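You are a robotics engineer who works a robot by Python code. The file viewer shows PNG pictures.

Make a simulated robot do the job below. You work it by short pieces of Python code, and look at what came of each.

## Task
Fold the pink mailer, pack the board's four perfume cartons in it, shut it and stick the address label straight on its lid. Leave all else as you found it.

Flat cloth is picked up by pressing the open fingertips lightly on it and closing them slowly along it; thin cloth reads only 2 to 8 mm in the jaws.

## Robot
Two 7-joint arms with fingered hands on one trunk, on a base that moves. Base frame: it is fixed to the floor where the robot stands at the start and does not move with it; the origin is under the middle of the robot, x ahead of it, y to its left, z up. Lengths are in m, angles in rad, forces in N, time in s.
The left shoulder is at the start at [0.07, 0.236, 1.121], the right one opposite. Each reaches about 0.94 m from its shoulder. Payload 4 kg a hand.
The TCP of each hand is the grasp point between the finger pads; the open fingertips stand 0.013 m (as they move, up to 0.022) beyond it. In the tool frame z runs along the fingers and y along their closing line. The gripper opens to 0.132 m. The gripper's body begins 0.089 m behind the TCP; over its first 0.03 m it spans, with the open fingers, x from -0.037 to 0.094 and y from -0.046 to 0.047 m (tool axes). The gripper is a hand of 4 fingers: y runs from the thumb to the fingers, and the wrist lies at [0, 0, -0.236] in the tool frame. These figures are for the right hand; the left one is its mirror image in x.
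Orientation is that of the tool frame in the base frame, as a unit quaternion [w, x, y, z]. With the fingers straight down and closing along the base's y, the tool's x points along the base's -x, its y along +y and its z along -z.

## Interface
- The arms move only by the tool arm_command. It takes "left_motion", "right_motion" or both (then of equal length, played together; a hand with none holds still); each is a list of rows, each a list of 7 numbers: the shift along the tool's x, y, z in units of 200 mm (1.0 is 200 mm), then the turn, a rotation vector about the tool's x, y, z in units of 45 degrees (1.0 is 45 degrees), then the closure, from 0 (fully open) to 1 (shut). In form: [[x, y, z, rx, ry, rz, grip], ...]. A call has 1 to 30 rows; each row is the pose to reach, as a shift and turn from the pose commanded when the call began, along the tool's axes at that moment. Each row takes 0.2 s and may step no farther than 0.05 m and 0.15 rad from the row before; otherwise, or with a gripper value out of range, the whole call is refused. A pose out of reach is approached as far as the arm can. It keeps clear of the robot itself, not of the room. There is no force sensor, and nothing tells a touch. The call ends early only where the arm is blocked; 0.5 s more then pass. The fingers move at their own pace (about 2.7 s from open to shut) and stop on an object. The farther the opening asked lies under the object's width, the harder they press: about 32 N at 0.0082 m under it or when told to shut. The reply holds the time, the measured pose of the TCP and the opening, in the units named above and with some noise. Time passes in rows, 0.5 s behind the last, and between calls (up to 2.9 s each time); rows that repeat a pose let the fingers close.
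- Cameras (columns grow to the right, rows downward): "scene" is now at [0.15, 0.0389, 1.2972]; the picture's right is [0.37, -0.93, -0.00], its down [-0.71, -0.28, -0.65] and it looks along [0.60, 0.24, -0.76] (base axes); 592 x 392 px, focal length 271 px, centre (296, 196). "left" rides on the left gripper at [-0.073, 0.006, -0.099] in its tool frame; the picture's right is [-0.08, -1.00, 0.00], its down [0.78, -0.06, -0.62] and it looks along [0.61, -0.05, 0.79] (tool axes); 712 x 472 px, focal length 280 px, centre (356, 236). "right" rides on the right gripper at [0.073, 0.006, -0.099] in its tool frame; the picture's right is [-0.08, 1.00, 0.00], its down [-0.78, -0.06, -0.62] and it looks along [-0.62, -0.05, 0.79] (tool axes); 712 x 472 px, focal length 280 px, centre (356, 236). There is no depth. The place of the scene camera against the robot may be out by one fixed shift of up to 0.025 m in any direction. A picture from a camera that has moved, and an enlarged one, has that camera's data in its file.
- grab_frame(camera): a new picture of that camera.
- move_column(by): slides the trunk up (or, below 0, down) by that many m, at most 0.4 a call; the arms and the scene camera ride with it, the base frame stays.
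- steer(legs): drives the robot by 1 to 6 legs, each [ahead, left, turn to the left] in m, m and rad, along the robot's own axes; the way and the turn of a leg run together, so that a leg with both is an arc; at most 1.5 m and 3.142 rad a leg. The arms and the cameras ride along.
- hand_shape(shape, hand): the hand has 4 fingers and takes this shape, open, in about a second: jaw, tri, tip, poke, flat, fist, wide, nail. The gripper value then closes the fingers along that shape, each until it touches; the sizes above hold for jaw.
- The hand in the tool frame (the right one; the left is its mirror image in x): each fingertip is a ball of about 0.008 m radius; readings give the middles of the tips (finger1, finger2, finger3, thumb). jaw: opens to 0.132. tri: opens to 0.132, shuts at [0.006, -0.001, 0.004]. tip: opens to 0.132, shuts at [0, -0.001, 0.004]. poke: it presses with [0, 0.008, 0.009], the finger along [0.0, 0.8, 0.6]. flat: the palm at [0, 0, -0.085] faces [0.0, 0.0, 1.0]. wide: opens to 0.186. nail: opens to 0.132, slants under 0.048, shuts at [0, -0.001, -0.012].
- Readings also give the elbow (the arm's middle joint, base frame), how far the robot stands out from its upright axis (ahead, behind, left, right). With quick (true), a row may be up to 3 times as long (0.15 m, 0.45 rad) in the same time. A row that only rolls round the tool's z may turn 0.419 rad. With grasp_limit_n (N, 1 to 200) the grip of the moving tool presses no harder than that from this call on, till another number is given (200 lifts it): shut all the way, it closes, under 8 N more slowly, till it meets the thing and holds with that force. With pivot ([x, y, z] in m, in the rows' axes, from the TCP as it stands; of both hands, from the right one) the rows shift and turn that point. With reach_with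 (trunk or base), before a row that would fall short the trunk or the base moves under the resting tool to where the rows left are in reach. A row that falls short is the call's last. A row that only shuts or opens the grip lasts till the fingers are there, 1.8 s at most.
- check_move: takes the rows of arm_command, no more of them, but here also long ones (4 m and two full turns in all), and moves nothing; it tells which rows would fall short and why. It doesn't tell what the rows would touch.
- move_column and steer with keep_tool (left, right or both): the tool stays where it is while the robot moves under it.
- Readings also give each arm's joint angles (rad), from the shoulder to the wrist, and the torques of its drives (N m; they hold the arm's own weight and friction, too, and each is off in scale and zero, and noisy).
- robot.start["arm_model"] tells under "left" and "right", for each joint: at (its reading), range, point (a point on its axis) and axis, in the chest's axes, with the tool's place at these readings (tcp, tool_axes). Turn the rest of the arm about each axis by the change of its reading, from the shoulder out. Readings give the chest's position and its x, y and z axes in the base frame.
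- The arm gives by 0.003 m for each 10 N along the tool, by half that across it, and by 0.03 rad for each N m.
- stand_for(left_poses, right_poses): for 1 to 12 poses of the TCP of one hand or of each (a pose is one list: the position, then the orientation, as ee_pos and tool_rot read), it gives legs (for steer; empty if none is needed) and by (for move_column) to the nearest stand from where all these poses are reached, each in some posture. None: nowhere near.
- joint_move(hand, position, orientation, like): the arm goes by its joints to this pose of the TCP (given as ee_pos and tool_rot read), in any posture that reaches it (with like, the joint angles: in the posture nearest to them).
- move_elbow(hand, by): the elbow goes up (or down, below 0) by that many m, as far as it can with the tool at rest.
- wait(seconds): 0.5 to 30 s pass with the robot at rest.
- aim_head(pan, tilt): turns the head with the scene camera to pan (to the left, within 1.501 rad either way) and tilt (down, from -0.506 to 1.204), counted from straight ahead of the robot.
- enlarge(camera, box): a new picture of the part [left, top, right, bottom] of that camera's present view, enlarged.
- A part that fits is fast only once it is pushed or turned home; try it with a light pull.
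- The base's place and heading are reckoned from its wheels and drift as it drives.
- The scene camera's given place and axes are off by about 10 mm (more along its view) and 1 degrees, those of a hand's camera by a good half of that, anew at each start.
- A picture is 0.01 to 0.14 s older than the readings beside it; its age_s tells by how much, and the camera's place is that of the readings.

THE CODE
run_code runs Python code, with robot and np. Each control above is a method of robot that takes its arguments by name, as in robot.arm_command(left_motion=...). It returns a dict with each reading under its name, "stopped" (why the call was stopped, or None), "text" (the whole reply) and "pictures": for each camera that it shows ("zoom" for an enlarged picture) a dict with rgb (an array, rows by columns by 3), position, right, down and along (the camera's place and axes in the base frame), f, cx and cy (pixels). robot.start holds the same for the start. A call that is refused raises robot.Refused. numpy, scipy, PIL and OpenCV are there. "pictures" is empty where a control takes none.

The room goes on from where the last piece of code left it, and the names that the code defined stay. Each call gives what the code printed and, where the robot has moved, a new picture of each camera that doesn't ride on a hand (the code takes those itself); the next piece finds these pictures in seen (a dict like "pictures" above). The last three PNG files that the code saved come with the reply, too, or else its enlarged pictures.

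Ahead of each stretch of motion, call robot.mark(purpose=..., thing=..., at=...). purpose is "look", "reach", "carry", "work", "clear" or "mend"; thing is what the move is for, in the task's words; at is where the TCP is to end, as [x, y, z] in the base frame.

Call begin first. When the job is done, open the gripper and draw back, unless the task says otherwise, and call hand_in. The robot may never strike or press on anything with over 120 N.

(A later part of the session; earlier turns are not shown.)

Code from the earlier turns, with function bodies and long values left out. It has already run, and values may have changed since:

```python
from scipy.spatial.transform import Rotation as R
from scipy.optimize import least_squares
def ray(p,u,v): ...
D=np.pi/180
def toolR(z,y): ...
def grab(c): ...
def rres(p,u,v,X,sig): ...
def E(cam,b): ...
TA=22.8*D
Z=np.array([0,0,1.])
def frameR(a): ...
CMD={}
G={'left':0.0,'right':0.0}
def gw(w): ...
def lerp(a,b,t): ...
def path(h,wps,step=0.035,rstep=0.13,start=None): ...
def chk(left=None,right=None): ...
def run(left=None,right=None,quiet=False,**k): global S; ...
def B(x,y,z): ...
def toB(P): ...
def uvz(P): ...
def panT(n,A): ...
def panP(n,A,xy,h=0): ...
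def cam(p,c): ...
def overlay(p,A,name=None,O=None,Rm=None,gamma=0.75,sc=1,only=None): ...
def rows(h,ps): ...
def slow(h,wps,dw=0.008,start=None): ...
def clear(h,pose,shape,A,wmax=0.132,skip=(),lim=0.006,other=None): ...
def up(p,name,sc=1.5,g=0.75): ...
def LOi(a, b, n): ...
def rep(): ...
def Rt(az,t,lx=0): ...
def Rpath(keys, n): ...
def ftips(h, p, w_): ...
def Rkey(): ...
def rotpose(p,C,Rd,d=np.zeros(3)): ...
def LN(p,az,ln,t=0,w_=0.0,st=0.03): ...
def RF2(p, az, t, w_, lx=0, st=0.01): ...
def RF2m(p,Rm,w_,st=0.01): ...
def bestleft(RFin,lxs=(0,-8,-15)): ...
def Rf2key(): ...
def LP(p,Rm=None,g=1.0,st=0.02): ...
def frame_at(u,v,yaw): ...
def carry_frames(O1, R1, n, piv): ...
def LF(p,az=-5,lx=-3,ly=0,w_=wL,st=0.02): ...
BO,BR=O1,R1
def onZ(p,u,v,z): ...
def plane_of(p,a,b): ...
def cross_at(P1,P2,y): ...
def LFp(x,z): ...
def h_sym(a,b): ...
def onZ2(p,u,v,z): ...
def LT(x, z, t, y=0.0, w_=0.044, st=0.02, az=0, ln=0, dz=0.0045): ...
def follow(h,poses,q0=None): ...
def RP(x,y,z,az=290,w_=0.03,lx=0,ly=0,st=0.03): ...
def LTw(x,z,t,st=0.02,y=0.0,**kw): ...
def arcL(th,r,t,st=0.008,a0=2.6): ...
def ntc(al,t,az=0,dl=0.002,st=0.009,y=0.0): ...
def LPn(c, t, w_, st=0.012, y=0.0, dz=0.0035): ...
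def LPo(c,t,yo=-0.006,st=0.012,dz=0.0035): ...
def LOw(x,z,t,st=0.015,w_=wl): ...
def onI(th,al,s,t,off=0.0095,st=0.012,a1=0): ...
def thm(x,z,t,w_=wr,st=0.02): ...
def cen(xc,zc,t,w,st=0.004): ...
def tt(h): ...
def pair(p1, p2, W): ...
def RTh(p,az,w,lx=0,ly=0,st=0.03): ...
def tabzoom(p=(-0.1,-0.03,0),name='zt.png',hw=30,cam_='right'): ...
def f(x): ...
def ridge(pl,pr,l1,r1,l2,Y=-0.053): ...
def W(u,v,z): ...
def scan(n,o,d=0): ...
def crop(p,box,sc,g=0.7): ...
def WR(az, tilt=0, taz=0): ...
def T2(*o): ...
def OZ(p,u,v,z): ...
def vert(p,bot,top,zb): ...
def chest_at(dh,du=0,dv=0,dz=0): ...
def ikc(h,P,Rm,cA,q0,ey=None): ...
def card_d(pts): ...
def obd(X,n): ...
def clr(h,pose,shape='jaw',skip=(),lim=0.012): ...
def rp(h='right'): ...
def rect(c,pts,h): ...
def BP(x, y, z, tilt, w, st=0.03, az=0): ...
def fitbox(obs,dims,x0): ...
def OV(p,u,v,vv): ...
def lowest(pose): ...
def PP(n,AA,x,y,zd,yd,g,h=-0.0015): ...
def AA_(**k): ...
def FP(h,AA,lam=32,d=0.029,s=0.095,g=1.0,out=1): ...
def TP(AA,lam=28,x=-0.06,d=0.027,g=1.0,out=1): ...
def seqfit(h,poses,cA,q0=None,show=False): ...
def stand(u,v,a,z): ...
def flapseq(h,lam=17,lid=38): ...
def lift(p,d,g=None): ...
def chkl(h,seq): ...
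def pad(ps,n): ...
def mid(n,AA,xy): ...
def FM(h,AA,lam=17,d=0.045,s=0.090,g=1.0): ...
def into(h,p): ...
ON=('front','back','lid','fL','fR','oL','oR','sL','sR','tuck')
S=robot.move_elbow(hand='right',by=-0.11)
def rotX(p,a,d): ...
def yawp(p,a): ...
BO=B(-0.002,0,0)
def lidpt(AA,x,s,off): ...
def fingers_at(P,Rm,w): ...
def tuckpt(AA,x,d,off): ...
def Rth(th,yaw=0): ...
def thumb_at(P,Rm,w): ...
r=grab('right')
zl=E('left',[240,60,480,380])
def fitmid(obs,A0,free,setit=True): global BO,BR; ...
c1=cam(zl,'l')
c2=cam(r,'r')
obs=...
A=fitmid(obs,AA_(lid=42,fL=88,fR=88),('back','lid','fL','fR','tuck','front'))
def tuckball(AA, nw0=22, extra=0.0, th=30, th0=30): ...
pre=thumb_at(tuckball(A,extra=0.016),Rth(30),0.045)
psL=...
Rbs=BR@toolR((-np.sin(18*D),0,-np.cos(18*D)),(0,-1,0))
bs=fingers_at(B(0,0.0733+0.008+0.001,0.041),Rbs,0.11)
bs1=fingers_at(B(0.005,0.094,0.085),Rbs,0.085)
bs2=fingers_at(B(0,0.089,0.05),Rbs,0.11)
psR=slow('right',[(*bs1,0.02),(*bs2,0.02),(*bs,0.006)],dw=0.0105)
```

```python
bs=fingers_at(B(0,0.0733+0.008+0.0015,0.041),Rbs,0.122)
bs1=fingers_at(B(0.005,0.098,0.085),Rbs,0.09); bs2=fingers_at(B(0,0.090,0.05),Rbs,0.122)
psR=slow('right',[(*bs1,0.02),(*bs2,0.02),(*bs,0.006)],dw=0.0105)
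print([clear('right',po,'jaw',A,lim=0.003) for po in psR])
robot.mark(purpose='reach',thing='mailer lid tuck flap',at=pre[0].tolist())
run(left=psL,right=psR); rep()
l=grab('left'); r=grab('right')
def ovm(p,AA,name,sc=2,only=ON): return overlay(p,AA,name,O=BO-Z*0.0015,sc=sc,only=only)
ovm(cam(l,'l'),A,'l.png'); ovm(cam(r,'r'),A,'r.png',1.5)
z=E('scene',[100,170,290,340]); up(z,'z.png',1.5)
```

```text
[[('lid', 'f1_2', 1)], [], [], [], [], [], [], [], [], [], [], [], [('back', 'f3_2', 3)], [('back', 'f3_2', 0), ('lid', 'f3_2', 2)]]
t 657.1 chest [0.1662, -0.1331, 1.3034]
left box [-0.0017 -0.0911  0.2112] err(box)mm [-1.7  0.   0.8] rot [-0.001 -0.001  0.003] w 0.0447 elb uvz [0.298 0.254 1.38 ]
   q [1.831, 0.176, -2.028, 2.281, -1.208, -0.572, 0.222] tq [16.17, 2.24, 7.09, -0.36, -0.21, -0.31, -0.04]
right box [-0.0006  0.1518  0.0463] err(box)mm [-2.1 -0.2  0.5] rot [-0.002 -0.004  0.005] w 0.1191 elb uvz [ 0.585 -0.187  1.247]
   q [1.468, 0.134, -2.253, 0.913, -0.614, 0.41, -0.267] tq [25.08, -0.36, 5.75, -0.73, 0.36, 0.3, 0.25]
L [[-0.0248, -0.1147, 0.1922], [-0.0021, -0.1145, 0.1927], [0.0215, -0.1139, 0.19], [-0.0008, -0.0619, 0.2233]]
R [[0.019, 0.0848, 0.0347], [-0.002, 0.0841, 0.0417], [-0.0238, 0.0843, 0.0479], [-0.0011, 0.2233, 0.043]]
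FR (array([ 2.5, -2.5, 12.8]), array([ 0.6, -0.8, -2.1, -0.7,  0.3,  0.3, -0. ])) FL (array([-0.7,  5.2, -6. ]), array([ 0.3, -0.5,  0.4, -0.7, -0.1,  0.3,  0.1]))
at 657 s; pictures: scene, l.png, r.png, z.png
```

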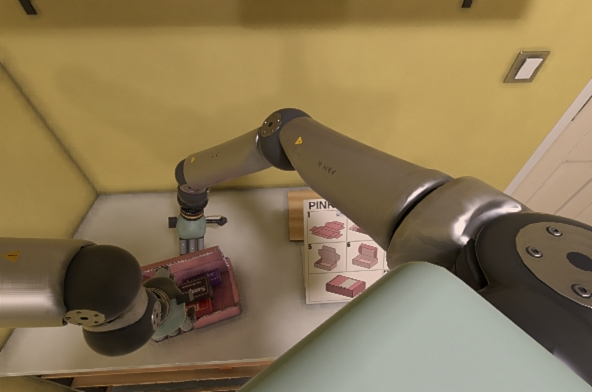

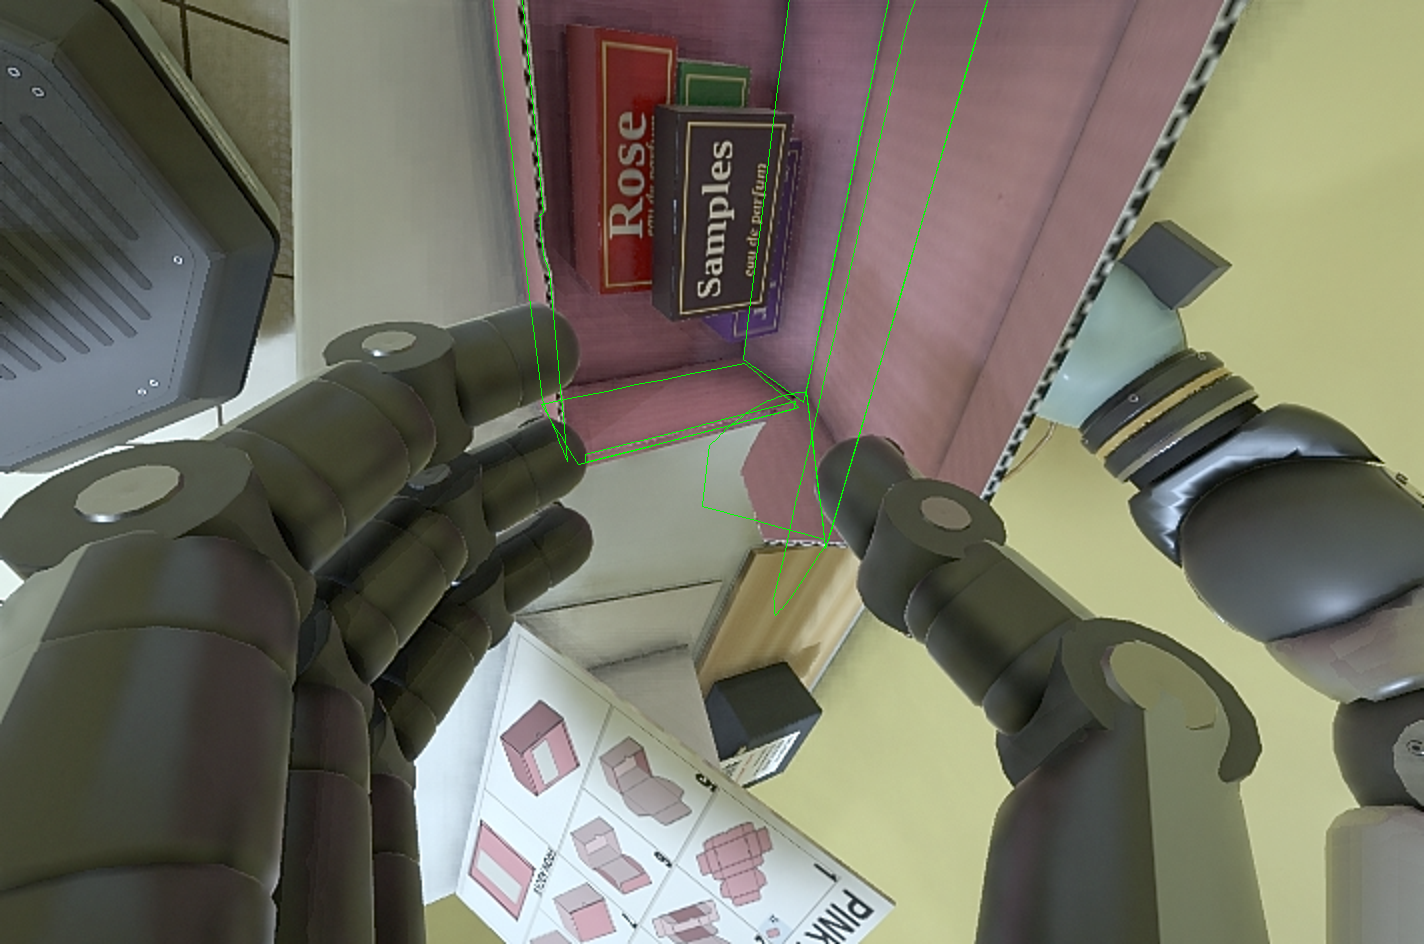

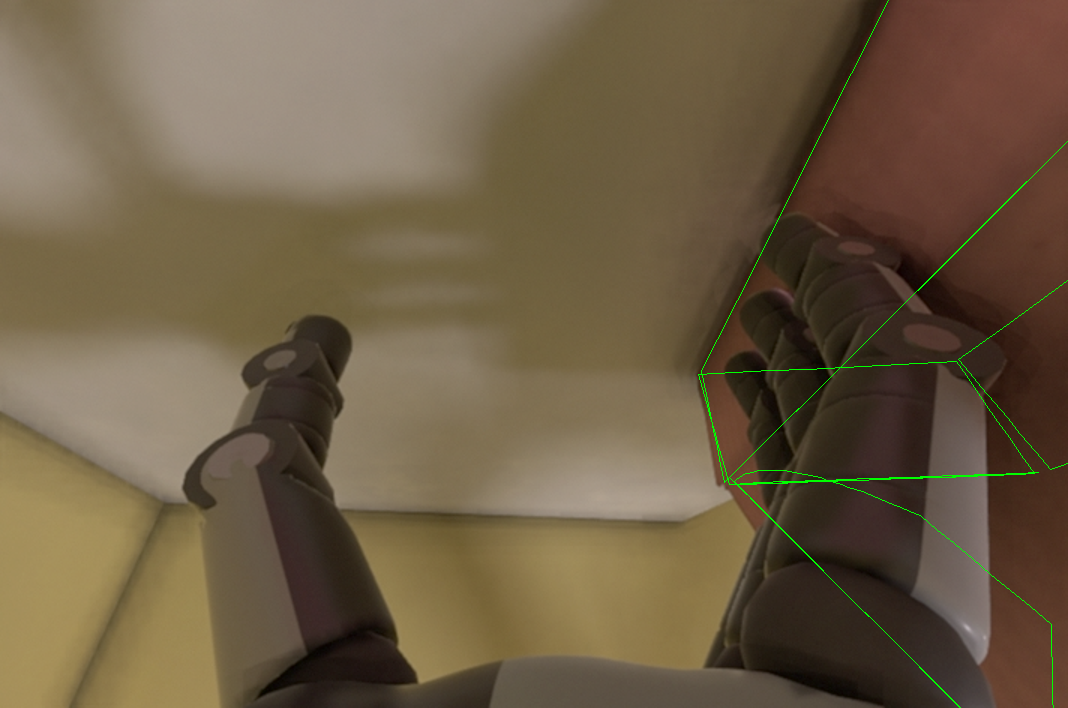

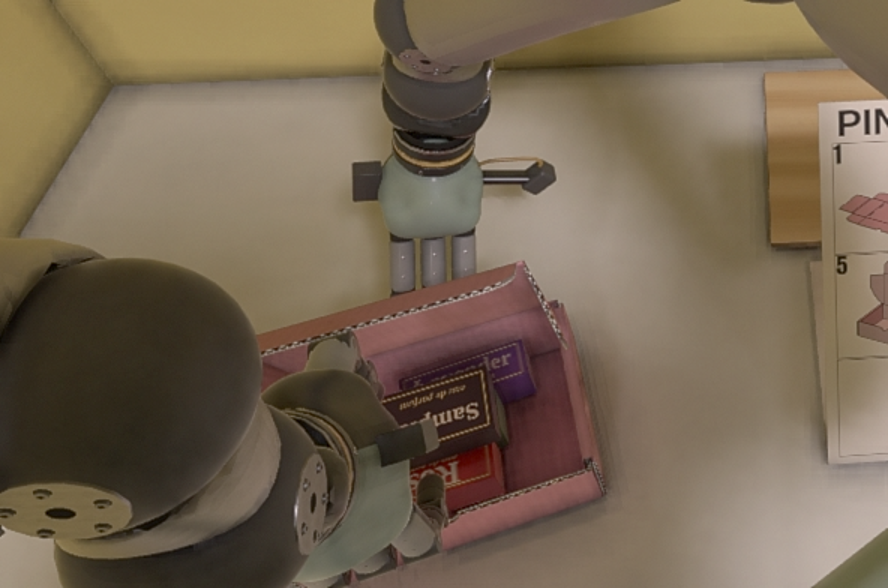

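```python
zl=E('left',[300,150,480,300]); up(zl,'l.png',2,0.7)
zs=E('scene',[190,230,260,300]); up(zs,'z.png',2,0.7)
c1=cam(l,'l')
obs=[(('fR',(0.1502,0.2382)),c1,762/2,541/2),(('fR',(0.1502,0.1898)),c1,741/2,471/2)]
def fitline(obs,lines,A0,free):
    A0=dict(A0)
    def f(x):
        AA=dict(A0); AA.update(zip(free,x)); r=[]
        for (pn,xy),p,u_,v_ in obs: r+=rres(p,u_,v_,mid(pn,AA,xy),0.001)
        for (pn,xy0,xy1),p,u_,v_ in lines:
            a,b=mid(pn,AA,xy0),mid(pn,AA,xy1); d=ray(p,u_,v_); d=d[1] if isinstance(d,tuple) else d
            n=np.cross(b-a,d); r.append((a-p['position'])@n/np.linalg.norm(n)/0.001)
        return np.r_[r,(x-[A0.get(k,0) for k in free])/50]
    s=least_squares(f,[A0.get(k,0) for k in free]); A0.update(zip(free,s.x)); print({k:round(float(A0[k]),1) for k in free},np.round(s.fun,1)); return A0
TE=('tuck',(-0.07,0.3203),(0.07,0.3203)); TC=('tuck',(-0.07,0.2629),(0.07,0.2629))
A1=fitline(obs,[(TE,c1,1238/2,5/2),(TE,c1,987/2,495/2),(TC,c1,1135/2,5/2),(TC,c1,945/2,460/2)],A,('lid','tuck','fR'))
```

```text
{'lid': 23.5, 'tuck': 26.4, 'fR': 76.2} [ 0.7  1.8  0.2  0.4 -0.3  0.5 -0.2  0.2 -0.7 -1.2 -0.3 -0.  -0.1]
at 657 s; pictures: l.png, z.png
```

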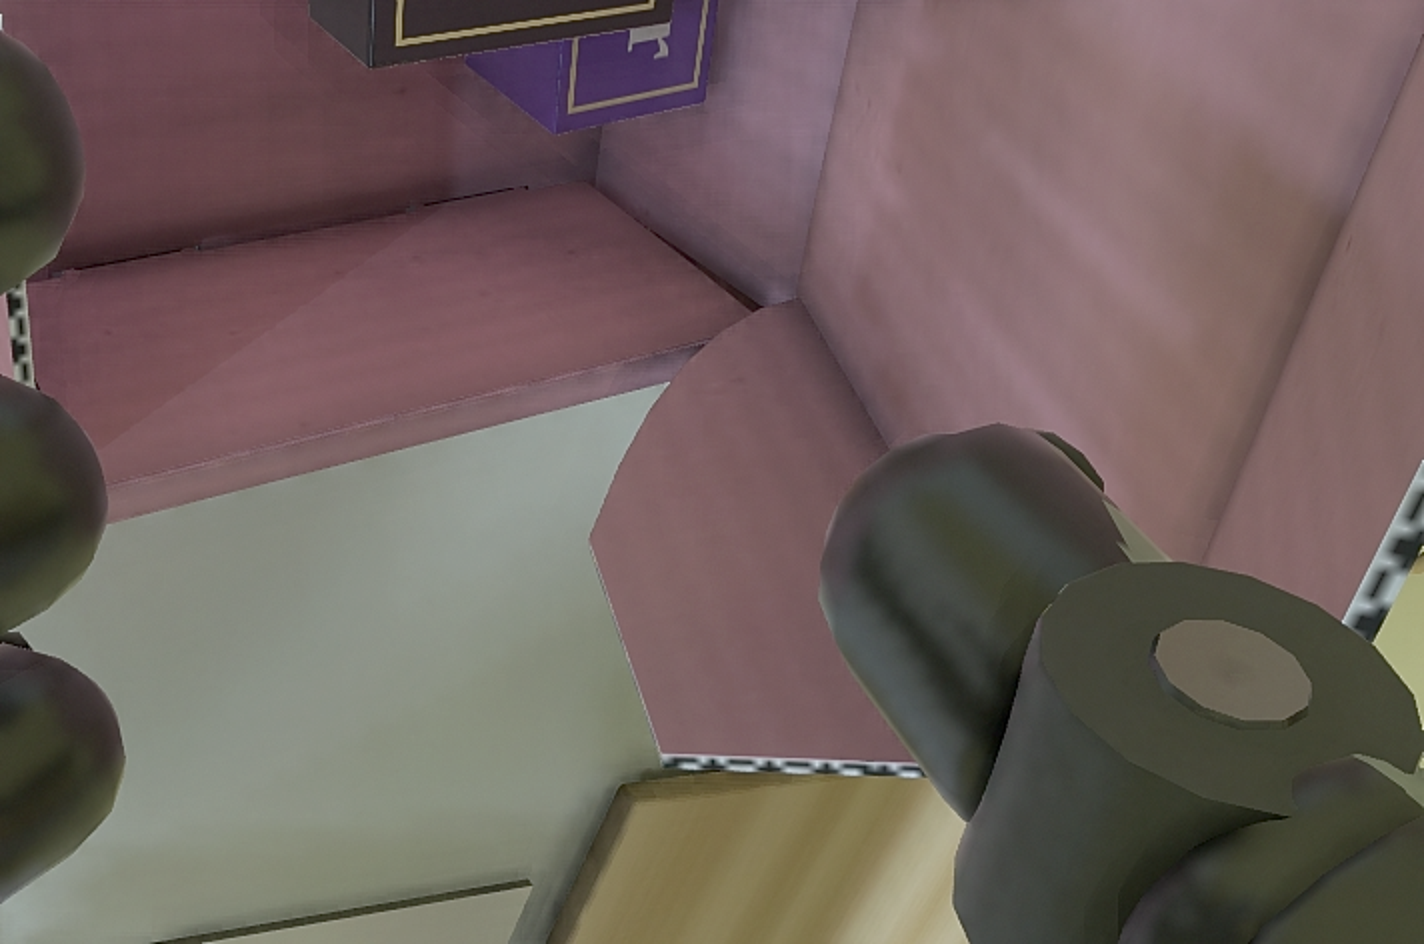

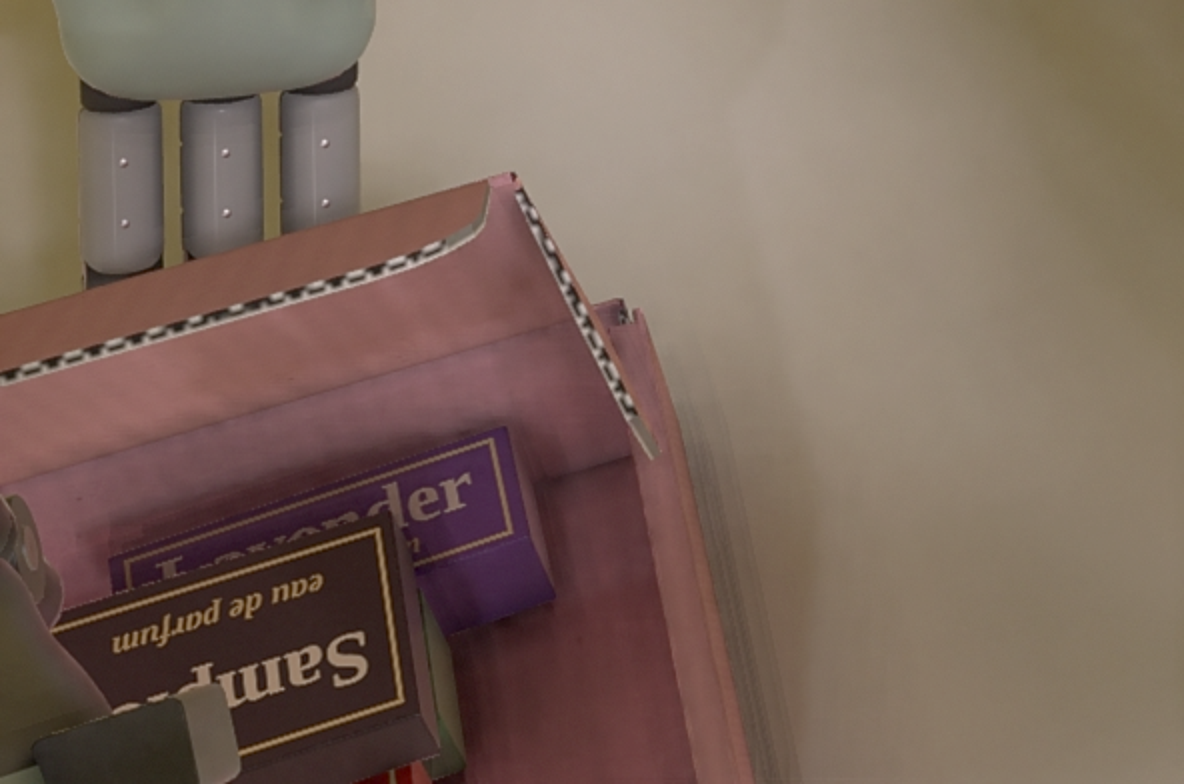

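```python
A=A1.copy(); A['fL']=78
def KP(lid,b,th,extra=0.0,w=0.045,x=0.0015):
    return thumb_at(tuckball(AA_(lid=lid,tuck=b),extra=extra,th=th)+BR@np.array([x,0,0]),Rth(th),w)
k0=KP(23.5,26.4,5,0.012)
up1=(k0[0]+BR@np.array([0,-0.022,0.003]),Rth(12),k0[2])
ps=path('left',[(*up1,0.02),(*k0,0.015)])
n0=len(ps)
ps+=[KP(23.5,26.4,5,0.004)]+[KP(np.interp(t,[0,1],[23.5,44]),np.interp(t,[0,1],[26.4,35]),np.interp(t,[0,1],[5,29])) for t in np.linspace(0,1,7)]
for po in ps[:n0+2]: print(toB(po[0]).round(3),clear('left',po,'jaw',A,lim=0.012,other=('right',bs,'jaw',0.132)))
t=chk(left=ps)
if 'every row' in t:
    robot.mark(purpose='work',thing='mailer lid (shut it)',at=ps[-1][0].tolist())
    run(left=ps); rep()
    l=grab('left'); r=grab('right'); A2=AA_(lid=44,tuck=35,fL=86,fR=86)
    ovm(cam(l,'l'),A2,'l.png'); ovm(cam(r,'r'),A2,'r.png',1.5)
    z=E('scene',[100,170,290,340]); up(z,'z.png',1.5)
```

```text
[ 0.    -0.082  0.225] []
[ 0.001 -0.074  0.239] []
[ 0.002 -0.065  0.253] []
[ 0.001 -0.054  0.251] []
[ 0.002 -0.043  0.25 ] [('tuck', 'th2', 9)]
[ 0.001 -0.043  0.242] [('tuck', 'th2', 1)]
[ 0.002 -0.044  0.238] [('tuck', 'th2', -3)]
every row is in reach
left fingertips at the last pose, as now bent (base frame): [[0.362, 0.223, 0.91], [0.377, 0.205, 0.91], [0.391, 0.187, 0.908], [0.418, 0.239, 0.94]]
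t 660.2 chest [0.1656, -0.1341, 1.3004]
left box [-0.     -0.1021  0.175 ] err(box)mm [-1.5 -0.9 -0.7] rot [-0.004 -0.001  0.001] w 0.0448 elb uvz [0.306 0.25  1.352]
   q [1.768, 0.147, -2.093, 2.255, -1.168, -0.642, 0.215] tq [15.26, 1.77, 6.55, 0.64, -0.17, -0.31, -0.05]
right box [-0.0005  0.1518  0.0464] err(box)mm [-2.  -0.2  0.6] rot [-0.002 -0.004  0.005] w 0.1209 elb uvz [ 0.585 -0.187  1.247]
   q [1.471, 0.136, -2.251, 0.918, -0.618, 0.408, -0.265] tq [24.19, -0.93, 5.47, -1.79, 0.29, 0.38, 0.27]
L [[-0.0232, -0.126, 0.1565], [-0.0001, -0.1269, 0.156], [0.0231, -0.1254, 0.1543], [0.0009, -0.0726, 0.1865]]
R [[0.0191, 0.0849, 0.0348], [-0.0013, 0.0827, 0.0422], [-0.0239, 0.0826, 0.0485], [-0.0016, 0.2232, 0.0422]]
FR (array([ 2.2, -1.7, 11.2]), array([ 0.3, -1.5, -2.1, -1.7,  0.2,  0.6, -0. ])) FL (array([-0.6,  3.9, -6.6]), array([-0.1, -0.8,  0. ,  0. , -0.1, -0. ,  0. ]))
at 660 s; pictures: scene, l.png, r.png, z.png
```

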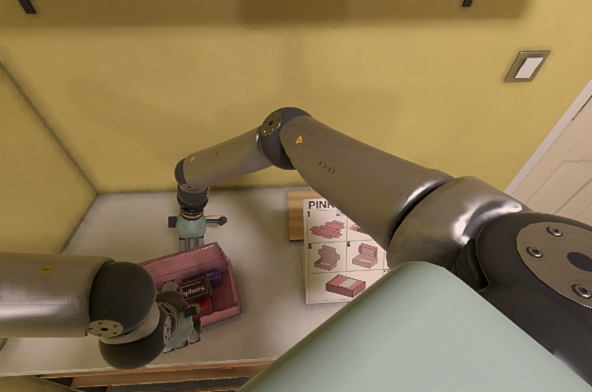

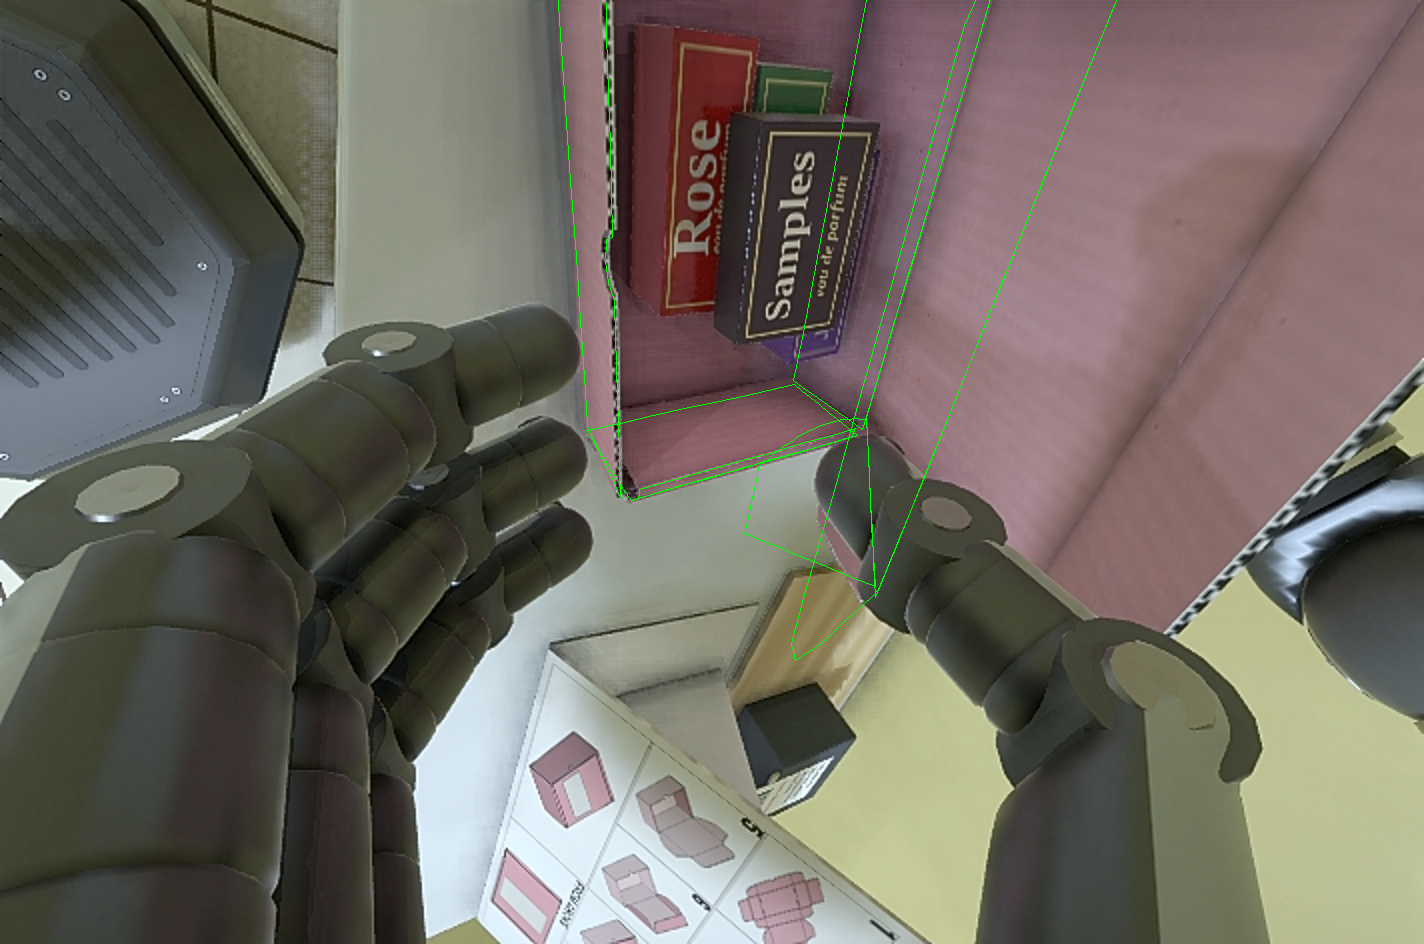

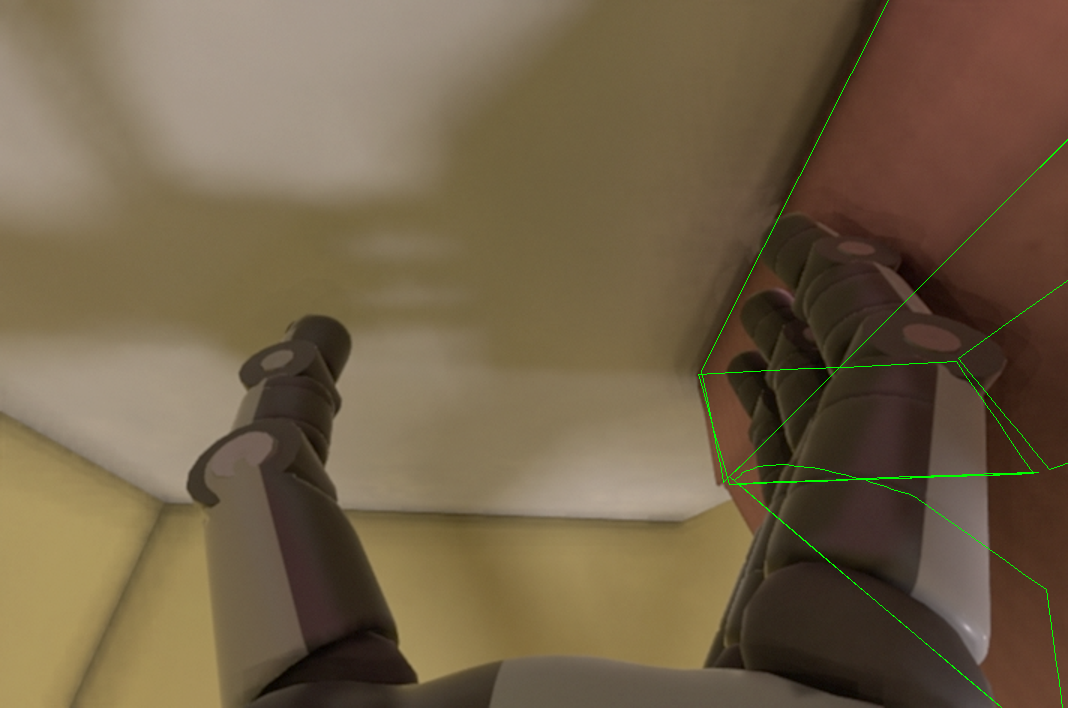

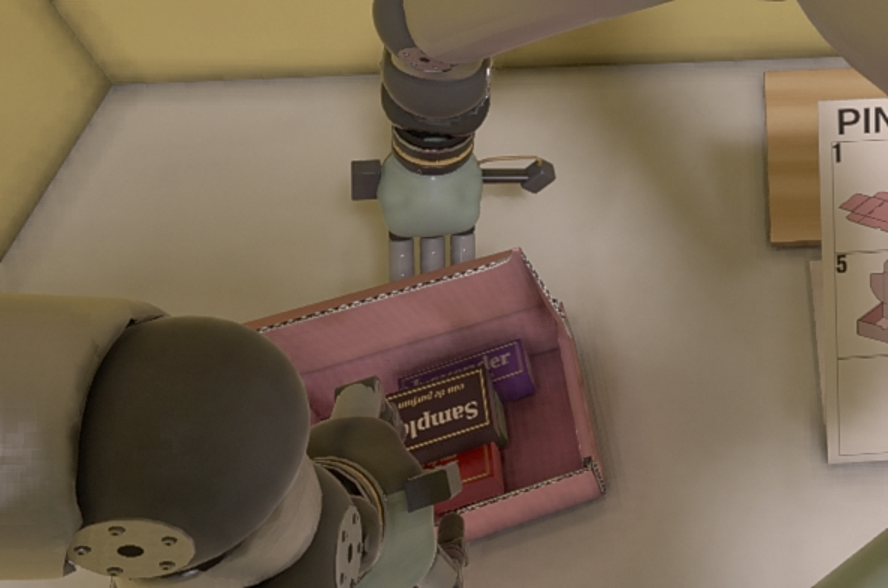

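```python
l=grab('left'); c1=cam(l,'l'); up(l,'l.png',2,0.7)
zs=E('scene',[190,230,260,300]); up(zs,'z.png',2,0.7)
A1=fitline([],[(TE,c1,1420/2,368/2),(TE,c1,1172/2,632/2),(TC,c1,1420/2,20/2),(TC,c1,1050/2,565/2)],A,('lid','tuck'))
print(S['time'])
```

```text
{'lid': 17.0, 'tuck': 30.1} [ 0.4 -0.4 -0.6  0.5 -0.1  0.1]
660.2
at 660 s; pictures: l.png, z.png
```

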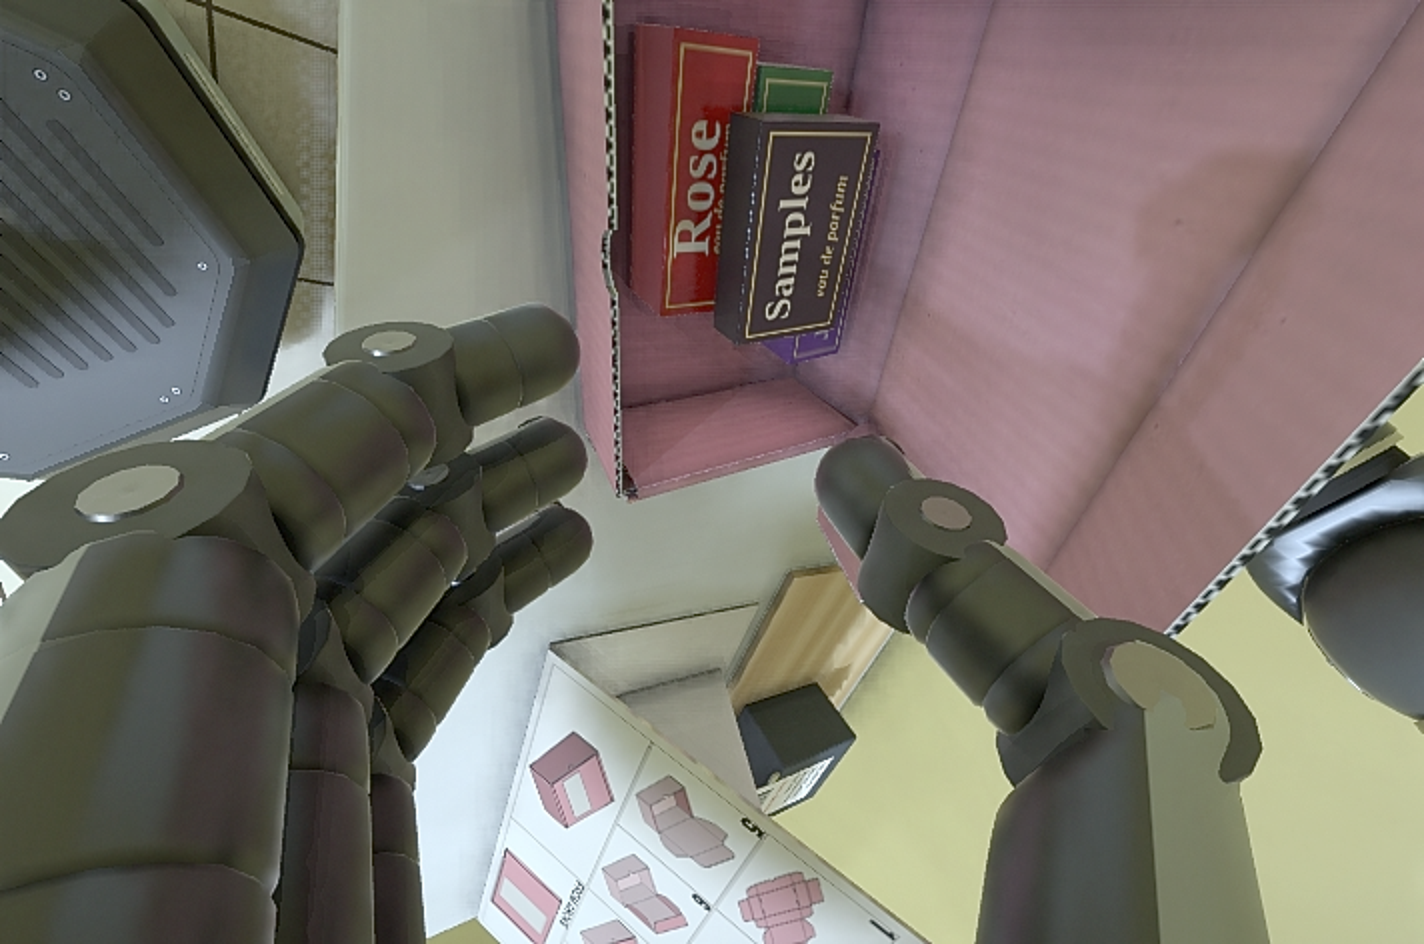

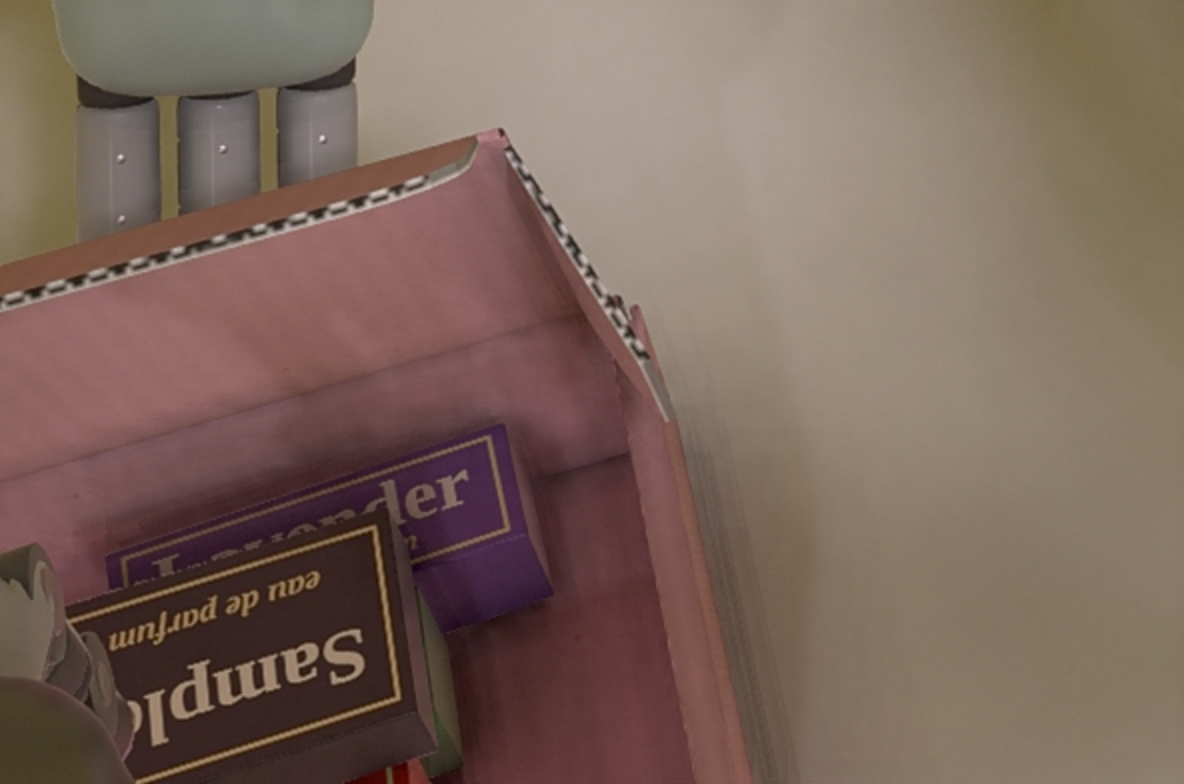

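```python
A=A1.copy(); A['fR']=68; A['fL']=70
def flappt(h,AA,d,s,off):
    sg=1 if h=='right' else -1
    Rp,tp=panT('fR' if sg>0 else 'fL',AA); return BO+BR@(Rp@np.array([sg*(0.0964+d),0.131+s,-off])+tp-Z*0.0015)
def corner(h,AA,offT=0.0,offF=0.0,lean=12,st=0.075,sf=0.098,d=0.035,xt=0.066):
    sg=1 if h=='right' else -1
    T=lidpt(AA,sg*xt,st,0.0115+offT); F=flappt(h,AA,d,sf,0.0098+offF); L=np.linalg.norm(F-T)
    w=np.sqrt(L**2-0.023**2)-0.0184; a=np.array([-sg*0.023,w+0.0184,0])/L; b=(F-T)/L
    zd=BR@np.array([-sg*np.sin(lean*D),0,-np.cos(lean*D)])
    Rm=R.align_vectors([b,zd],[a,[0,0,1]],weights=[1e4,1])[0].as_matrix()
    return thumb_at(T,Rm,w),w
for lid,al in ((17,68),(17,94),(35,94),(56,94)):
    aa=AA_(lid=lid,fR=al,fL=al); p_,w_=corner('right',aa); print(lid,al,toB(p_[0]).round(3),round(w_,4),np.round(BR.T@p_[1][:,2],2),np.round(BR.T@p_[1][:,1],2),clear('right',p_,'jaw',aa,lim=0.004),clr('right',p_,lim=0.04))
    p_,w_=corner('left',aa); print('    ',toB(p_[0]).round(3),round(w_,4),clear('left',p_,'jaw',aa,lim=0.004,other=('right',corner('right',aa)[0],'jaw',0.132)))
```

```text
17 68 [0.097 0.056 0.146] 0.0479 [ 0.05 -0.23 -0.97] [ 0.92 -0.36  0.13] [('lid', 'th2', -2), ('fR', 'f3_2', -1)] []
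     [-0.097  0.056  0.146] 0.0479 [('lid', 'th2', -2), ('fL', 'f3_2', -1)]
17 94 [0.092 0.052 0.144] 0.042 [-0.03 -0.25 -0.97] [ 0.83 -0.54  0.11] [('lid', 'th2', -2), ('fR', 'f3_2', -1)] []
     [-0.092  0.052  0.144] 0.042 [('lid', 'th2', -2), ('fL', 'f3_2', -1)]
35 94 [0.093 0.027 0.132] 0.042 [-0.18 -0.04 -0.98] [ 0.83 -0.55 -0.13] [('lid', 'th2', -2), ('fR', 'f3_2', -1)] []
     [-0.093  0.027  0.132] 0.042 [('lid', 'th2', -2), ('fL', 'f3_2', -1)]
56 94 [0.093 0.006 0.108] 0.042 [-0.35  0.17 -0.92] [ 0.81 -0.45 -0.39] [('lid', 'th2', -3), ('fR', 'f3_2', -1)] []
     [-0.093  0.006  0.108] 0.042 [('lid', 'th2', -3), ('fL', 'f3_2', -1)]
at 660 s; pictures: none, as the robot has not moved
```

```python
def CN(h,AA,offT=0.0,offF=0.0): return corner(h,AA,offT,offF,xt=0.075)[0]
preR=CN('right',A,0.010,0.014); preL=CN('left',A,0.010,0.014)
def shift(p,d,g=None): return (p[0]+BR@np.array(d),p[1],p[2] if g is None else g)
curR=(CMD['right'][0],CMD['right'][1],G['right']); curL=(CMD['left'][0],CMD['left'][1],G['left'])
r1=(B(0.05,0.165,0.10),lerp(curR,preR,0.35)[1],gw(0.10)); r2=(B(0.135,0.115,0.14),lerp(curR,preR,0.85)[1],gw(0.075)); r3=shift(preR,(0.02,0.014,0))
l1=(B(-0.11,-0.085,0.175),lerp(curL,preL,0.35)[1],gw(0.055)); l2=(B(-0.185,-0.01,0.165),lerp(curL,preL,0.7)[1],gw(0.065)); l3=shift(preL,(-0.055,0.016,0.005))
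psR=path('right',[(*r1,0.03),(*r2,0.03),(*r3,0.025),(*preR,0.013)])
psL=path('left',[(*l1,0.035),(*l2,0.035),(*l3,0.035),(*preL,0.02)])
n=max(len(psR),len(psL))
for a,b in zip(pad(psR,n),pad(psL,n)): print(toB(a[0]).round(3),clear('right',a,'jaw',A,lim=0.009,other=('left',b,'jaw',0.132)),clr('right',a,lim=0.03),'|',toB(b[0]).round(3),clear('left',b,'jaw',A,lim=0.009))
sq=[AA_(lid=l_,fR=a_,fL=a_) for l_,a_ in ((17,68),(17,94),(35,94),(57,94))]
def longchk(left,right):
    n=max(len(left),len(right)); t=robot.check_move(left_motion=rows('left',pad(left,n)),right_motion=rows('right',pad(right,n)))['text']; print(t[:300]); return t
t=longchk(psL+[CN('left',a) for a in sq],psR+[CN('right',a) for a in sq])
```

```text
[0.014 0.155 0.059] [('back', 'f3_2', 3), ('lid', 'f3_2', 3)] [] | [-0.026 -0.097  0.176] []
[0.026 0.158 0.073] [] [] | [-0.054 -0.093  0.175] []
[0.038 0.162 0.086] [] [] | [-0.082 -0.089  0.175] []
[0.05  0.165 0.1  ] [] [] | [-0.11  -0.085  0.175] []
[0.067 0.155 0.108] [] [] | [-0.129 -0.066  0.173] []
[0.084 0.145 0.116] [] [] | [-0.148 -0.048  0.17 ] []
[0.101 0.135 0.124] [] [] | [-0.166 -0.029  0.167] []
[0.118 0.125 0.132] [] [] | [-0.185 -0.01   0.165] []
[0.135 0.115 0.14 ] [] [] | [-0.18   0.012  0.162] []
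[0.132 0.096 0.144] [] [] | [-0.174  0.034  0.159] []
[0.129 0.077 0.147] [] [] | [-0.169  0.057  0.155] []
[0.119 0.07  0.147] [] [] | [-0.164  0.079  0.152] []
[0.109 0.063 0.147] [('lid', 'th2', 8)] [] | [-0.145  0.073  0.151] []
[0.109 0.063 0.147] [('lid', 'th2', 8)] [] | [-0.127  0.068  0.149] []
[0.109 0.063 0.147] [('lid', 'th2', 8)] [] | [-0.109  0.063  0.147] [('lid', 'th2', 8)]
every row is in reach
left fingertips at the last pose, as now bent (base frame): [[0.397, 0.394, 0.842], [0.389, 0.372, 0.842], [0.383, 0.35, 0.841], [0.443, 0.355, 0.87]]
right fingertips at the last pose, as now bent (base frame): [[0.567, 0.156, 0.827], [0.544, 0.153, 0.826], [0.521, 0.151, 0.82
at 660 s; pictures: scene
```

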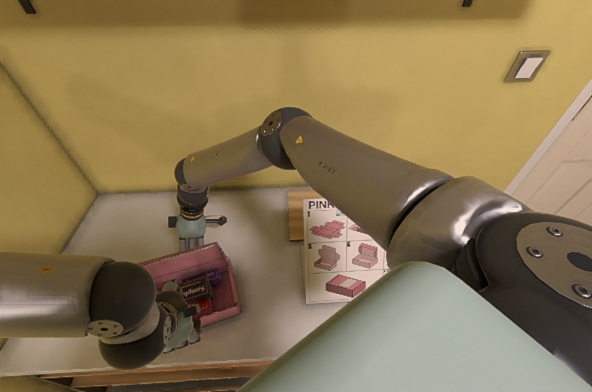

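```python
robot.mark(purpose='mend',thing='mailer lid side flaps (the lid sprang back)',at=preR[0].tolist())
run(left=psL,right=psR); rep()
l=grab('left'); r=grab('right')
ovm(cam(l,'l'),A,'l.png',1.5); ovm(cam(r,'r'),A,'r.png',1.5)
z=E('scene',[100,170,290,340]); up(z,'z.png',1.5)
```

```text
t 664.5 chest [0.1651, -0.1319, 1.3025]
left box [-0.112   0.0619  0.1452] err(box)mm [-3.4 -0.8 -2. ] rot [-0.003  0.003 -0.   ] w 0.0542 elb uvz [0.358 0.17  1.303]
   q [1.642, -0.131, -2.381, 0.763, -1.208, 0.735, -2.065] tq [23.95, 1.75, 3.76, -4.56, -0.46, 0.18, 0.03]
right box [0.1078 0.065  0.148 ] err(box)mm [-1.   1.6  0.6] rot [ 0.    -0.002 -0.005] w 0.054 elb uvz [ 0.607 -0.231  1.335]
   q [1.721, 0.278, -2.176, 1.316, -1.134, 0.475, -1.407] tq [23.88, 0.51, 6.45, -1.02, -0.37, 0.24, 0.23]
L [[-0.153, 0.0669, 0.14], [-0.1455, 0.0451, 0.1427], [-0.1338, 0.0262, 0.1494], [-0.0792, 0.0764, 0.1385]]
R [[0.1487, 0.0702, 0.1428], [0.1404, 0.0503, 0.1466], [0.1303, 0.0296, 0.1506], [0.0748, 0.0778, 0.1396]]
FR (array([ 1.7,  0.9, 10.9]), array([ 0.4, -0.6, -1.3, -0.8,  0.2,  0.2, -0.1])) FL (array([-2.6,  2.4, 15.2]), array([-1.4, -1.9, -4. , -3.4,  0.3,  0.9,  0.1]))
at 664 s; pictures: scene, l.png, r.png, z.png
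```

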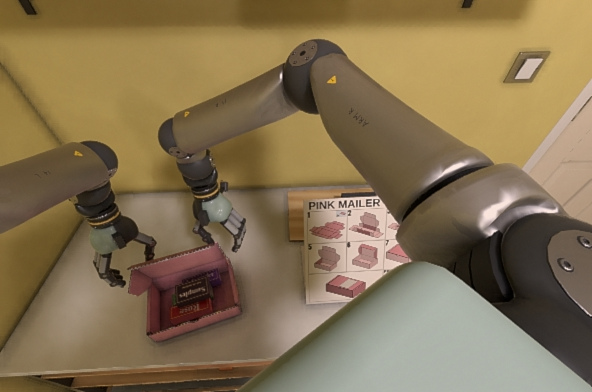

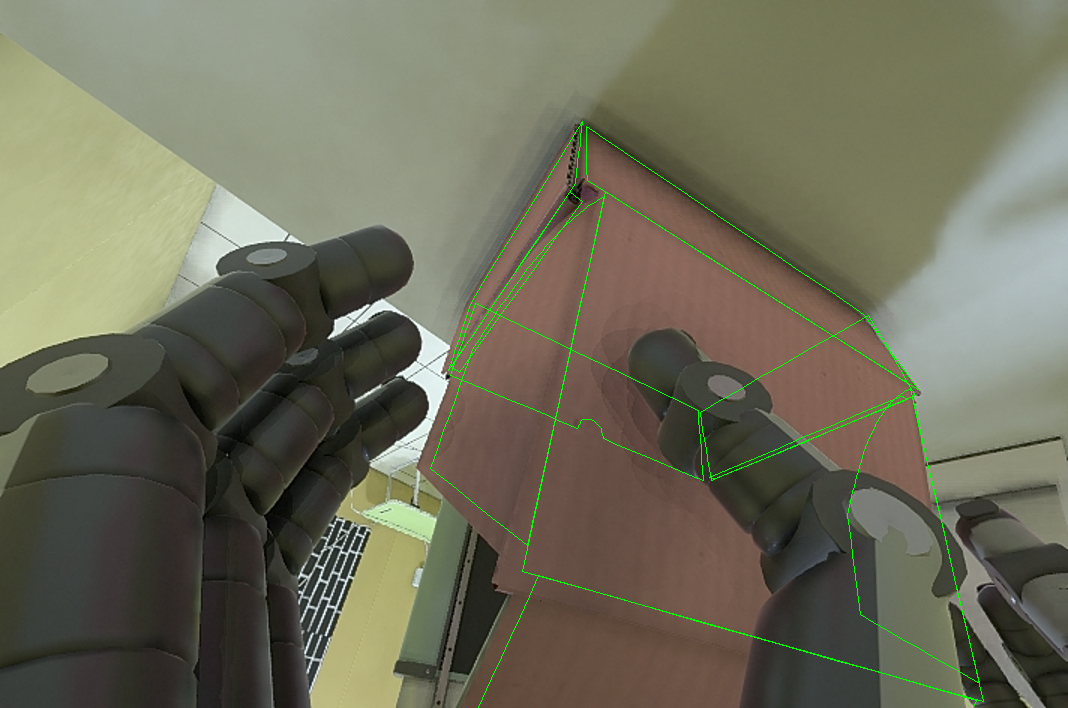

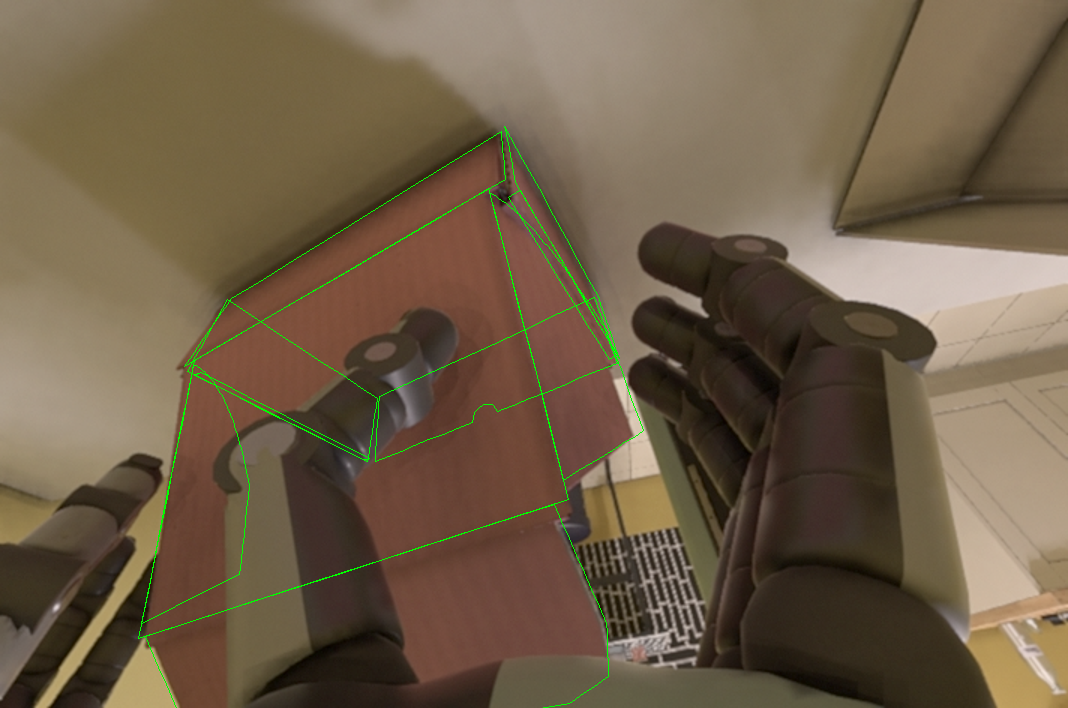

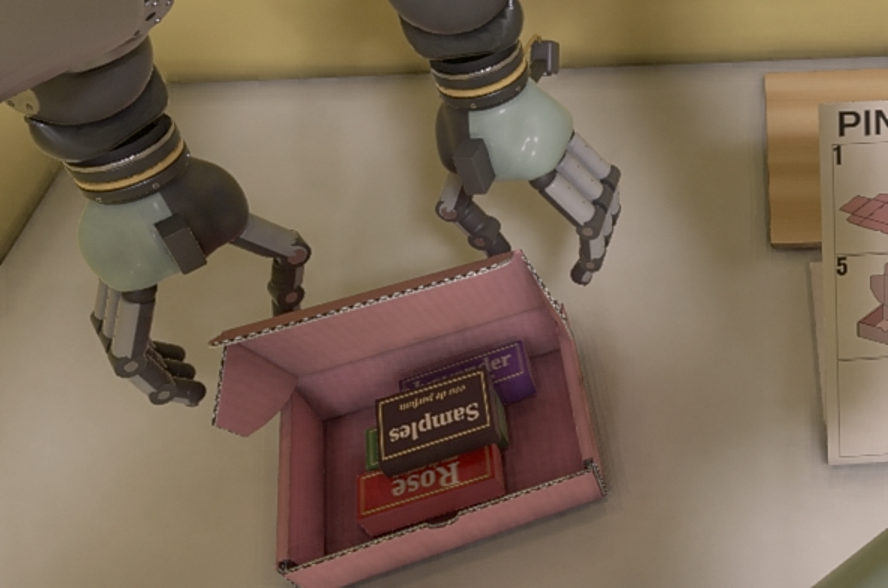

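```python
sq=[(17,68,0.005,0.007),(17,68,0.001,0),(17,78,0,0),(17,88,0,0),(18,96,0,0),(20,97,0,0)]+[(l_,97,0,0) for l_ in (26,32,38,44,50,55,59)]
psR=[CN('right',AA_(lid=l_,fR=a_,fL=a_),ot,of) for l_,a_,ot,of in sq]
psL=[shift(CN('left',AA_(lid=l_,fR=a_,fL=a_),ot,of),(0.001,0,0.001)) for l_,a_,ot,of in sq]
print([round((1-p[2])*0.132,4) for p in psR])
gfin=psR[-1][2]
# keep the opening's change in one go (small steps go by way of a wider one)
psR=[(p[0],p[1],gfin) for p in psR]; psL=[(p[0],p[1],gfin) for p in psL]
robot.mark(purpose='work',thing='mailer lid (fold the flaps in and lower it)',at=psR[-1][0].tolist())
run(left=psL[:9],right=psR[:9]); rep()
l=grab('left'); r=grab('right'); A2=AA_(lid=38,fR=97,fL=97)
ovm(cam(l,'l'),A2,'l.png',1.5); ovm(cam(r,'r'),A2,'r.png',1.5)
z=E('scene',[100,170,290,340]); up(z,'z.png',1.5)
```

```text
[0.0474, 0.0416, 0.0397, 0.038, 0.0363, 0.0361, 0.0361, 0.0361, 0.0361, 0.0361, 0.0361, 0.0361, 0.0361]
t 666.8 chest [0.1655, -0.1328, 1.304]
left box [-0.0988  0.0196  0.1296] err(box)mm [-2.5 -3.1 -0.1] rot [-0.002  0.004  0.002] w 0.037 elb uvz [0.254 0.316 1.29 ]
   q [1.567, 0.4, -1.939, 1.426, -1.031, 0.185, -1.672] tq [20.53, -0.25, 8.77, -0.84, 0.56, 0.55, 0.01]
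right box [0.0958 0.0225 0.1293] err(box)mm [-1.5 -0.2  0.6] rot [-0.001 -0.003  0.005] w 0.0364 elb uvz [ 0.626 -0.334  1.311]
   q [1.635, 0.59, -2.03, 1.803, -0.922, -0.045, -1.004] tq [19.6, -1.07, 7.94, 1.36, 0.65, 0.12, 0.16]
L [[-0.1317, 0.0213, 0.1171], [-0.117, 0.0031, 0.1202], [-0.1029, -0.0161, 0.1212], [-0.0768, 0.0373, 0.1313]]
R [[0.1294, 0.0238, 0.117], [0.1145, 0.0059, 0.1194], [0.0995, -0.0107, 0.1226], [0.0738, 0.0399, 0.1308]]
FR (array([-2.2, -0.7,  3.8]), array([ 0. , -0. ,  0. , -0.4, -0. ,  0.1, -0.1])) FL (array([-0. ,  1. ,  6.8]), array([ 0.8, -2.4, -1.5, -2.6, -0. ,  0.6,  0.1]))
at 667 s; pictures: scene, l.png, r.png, z.png
```

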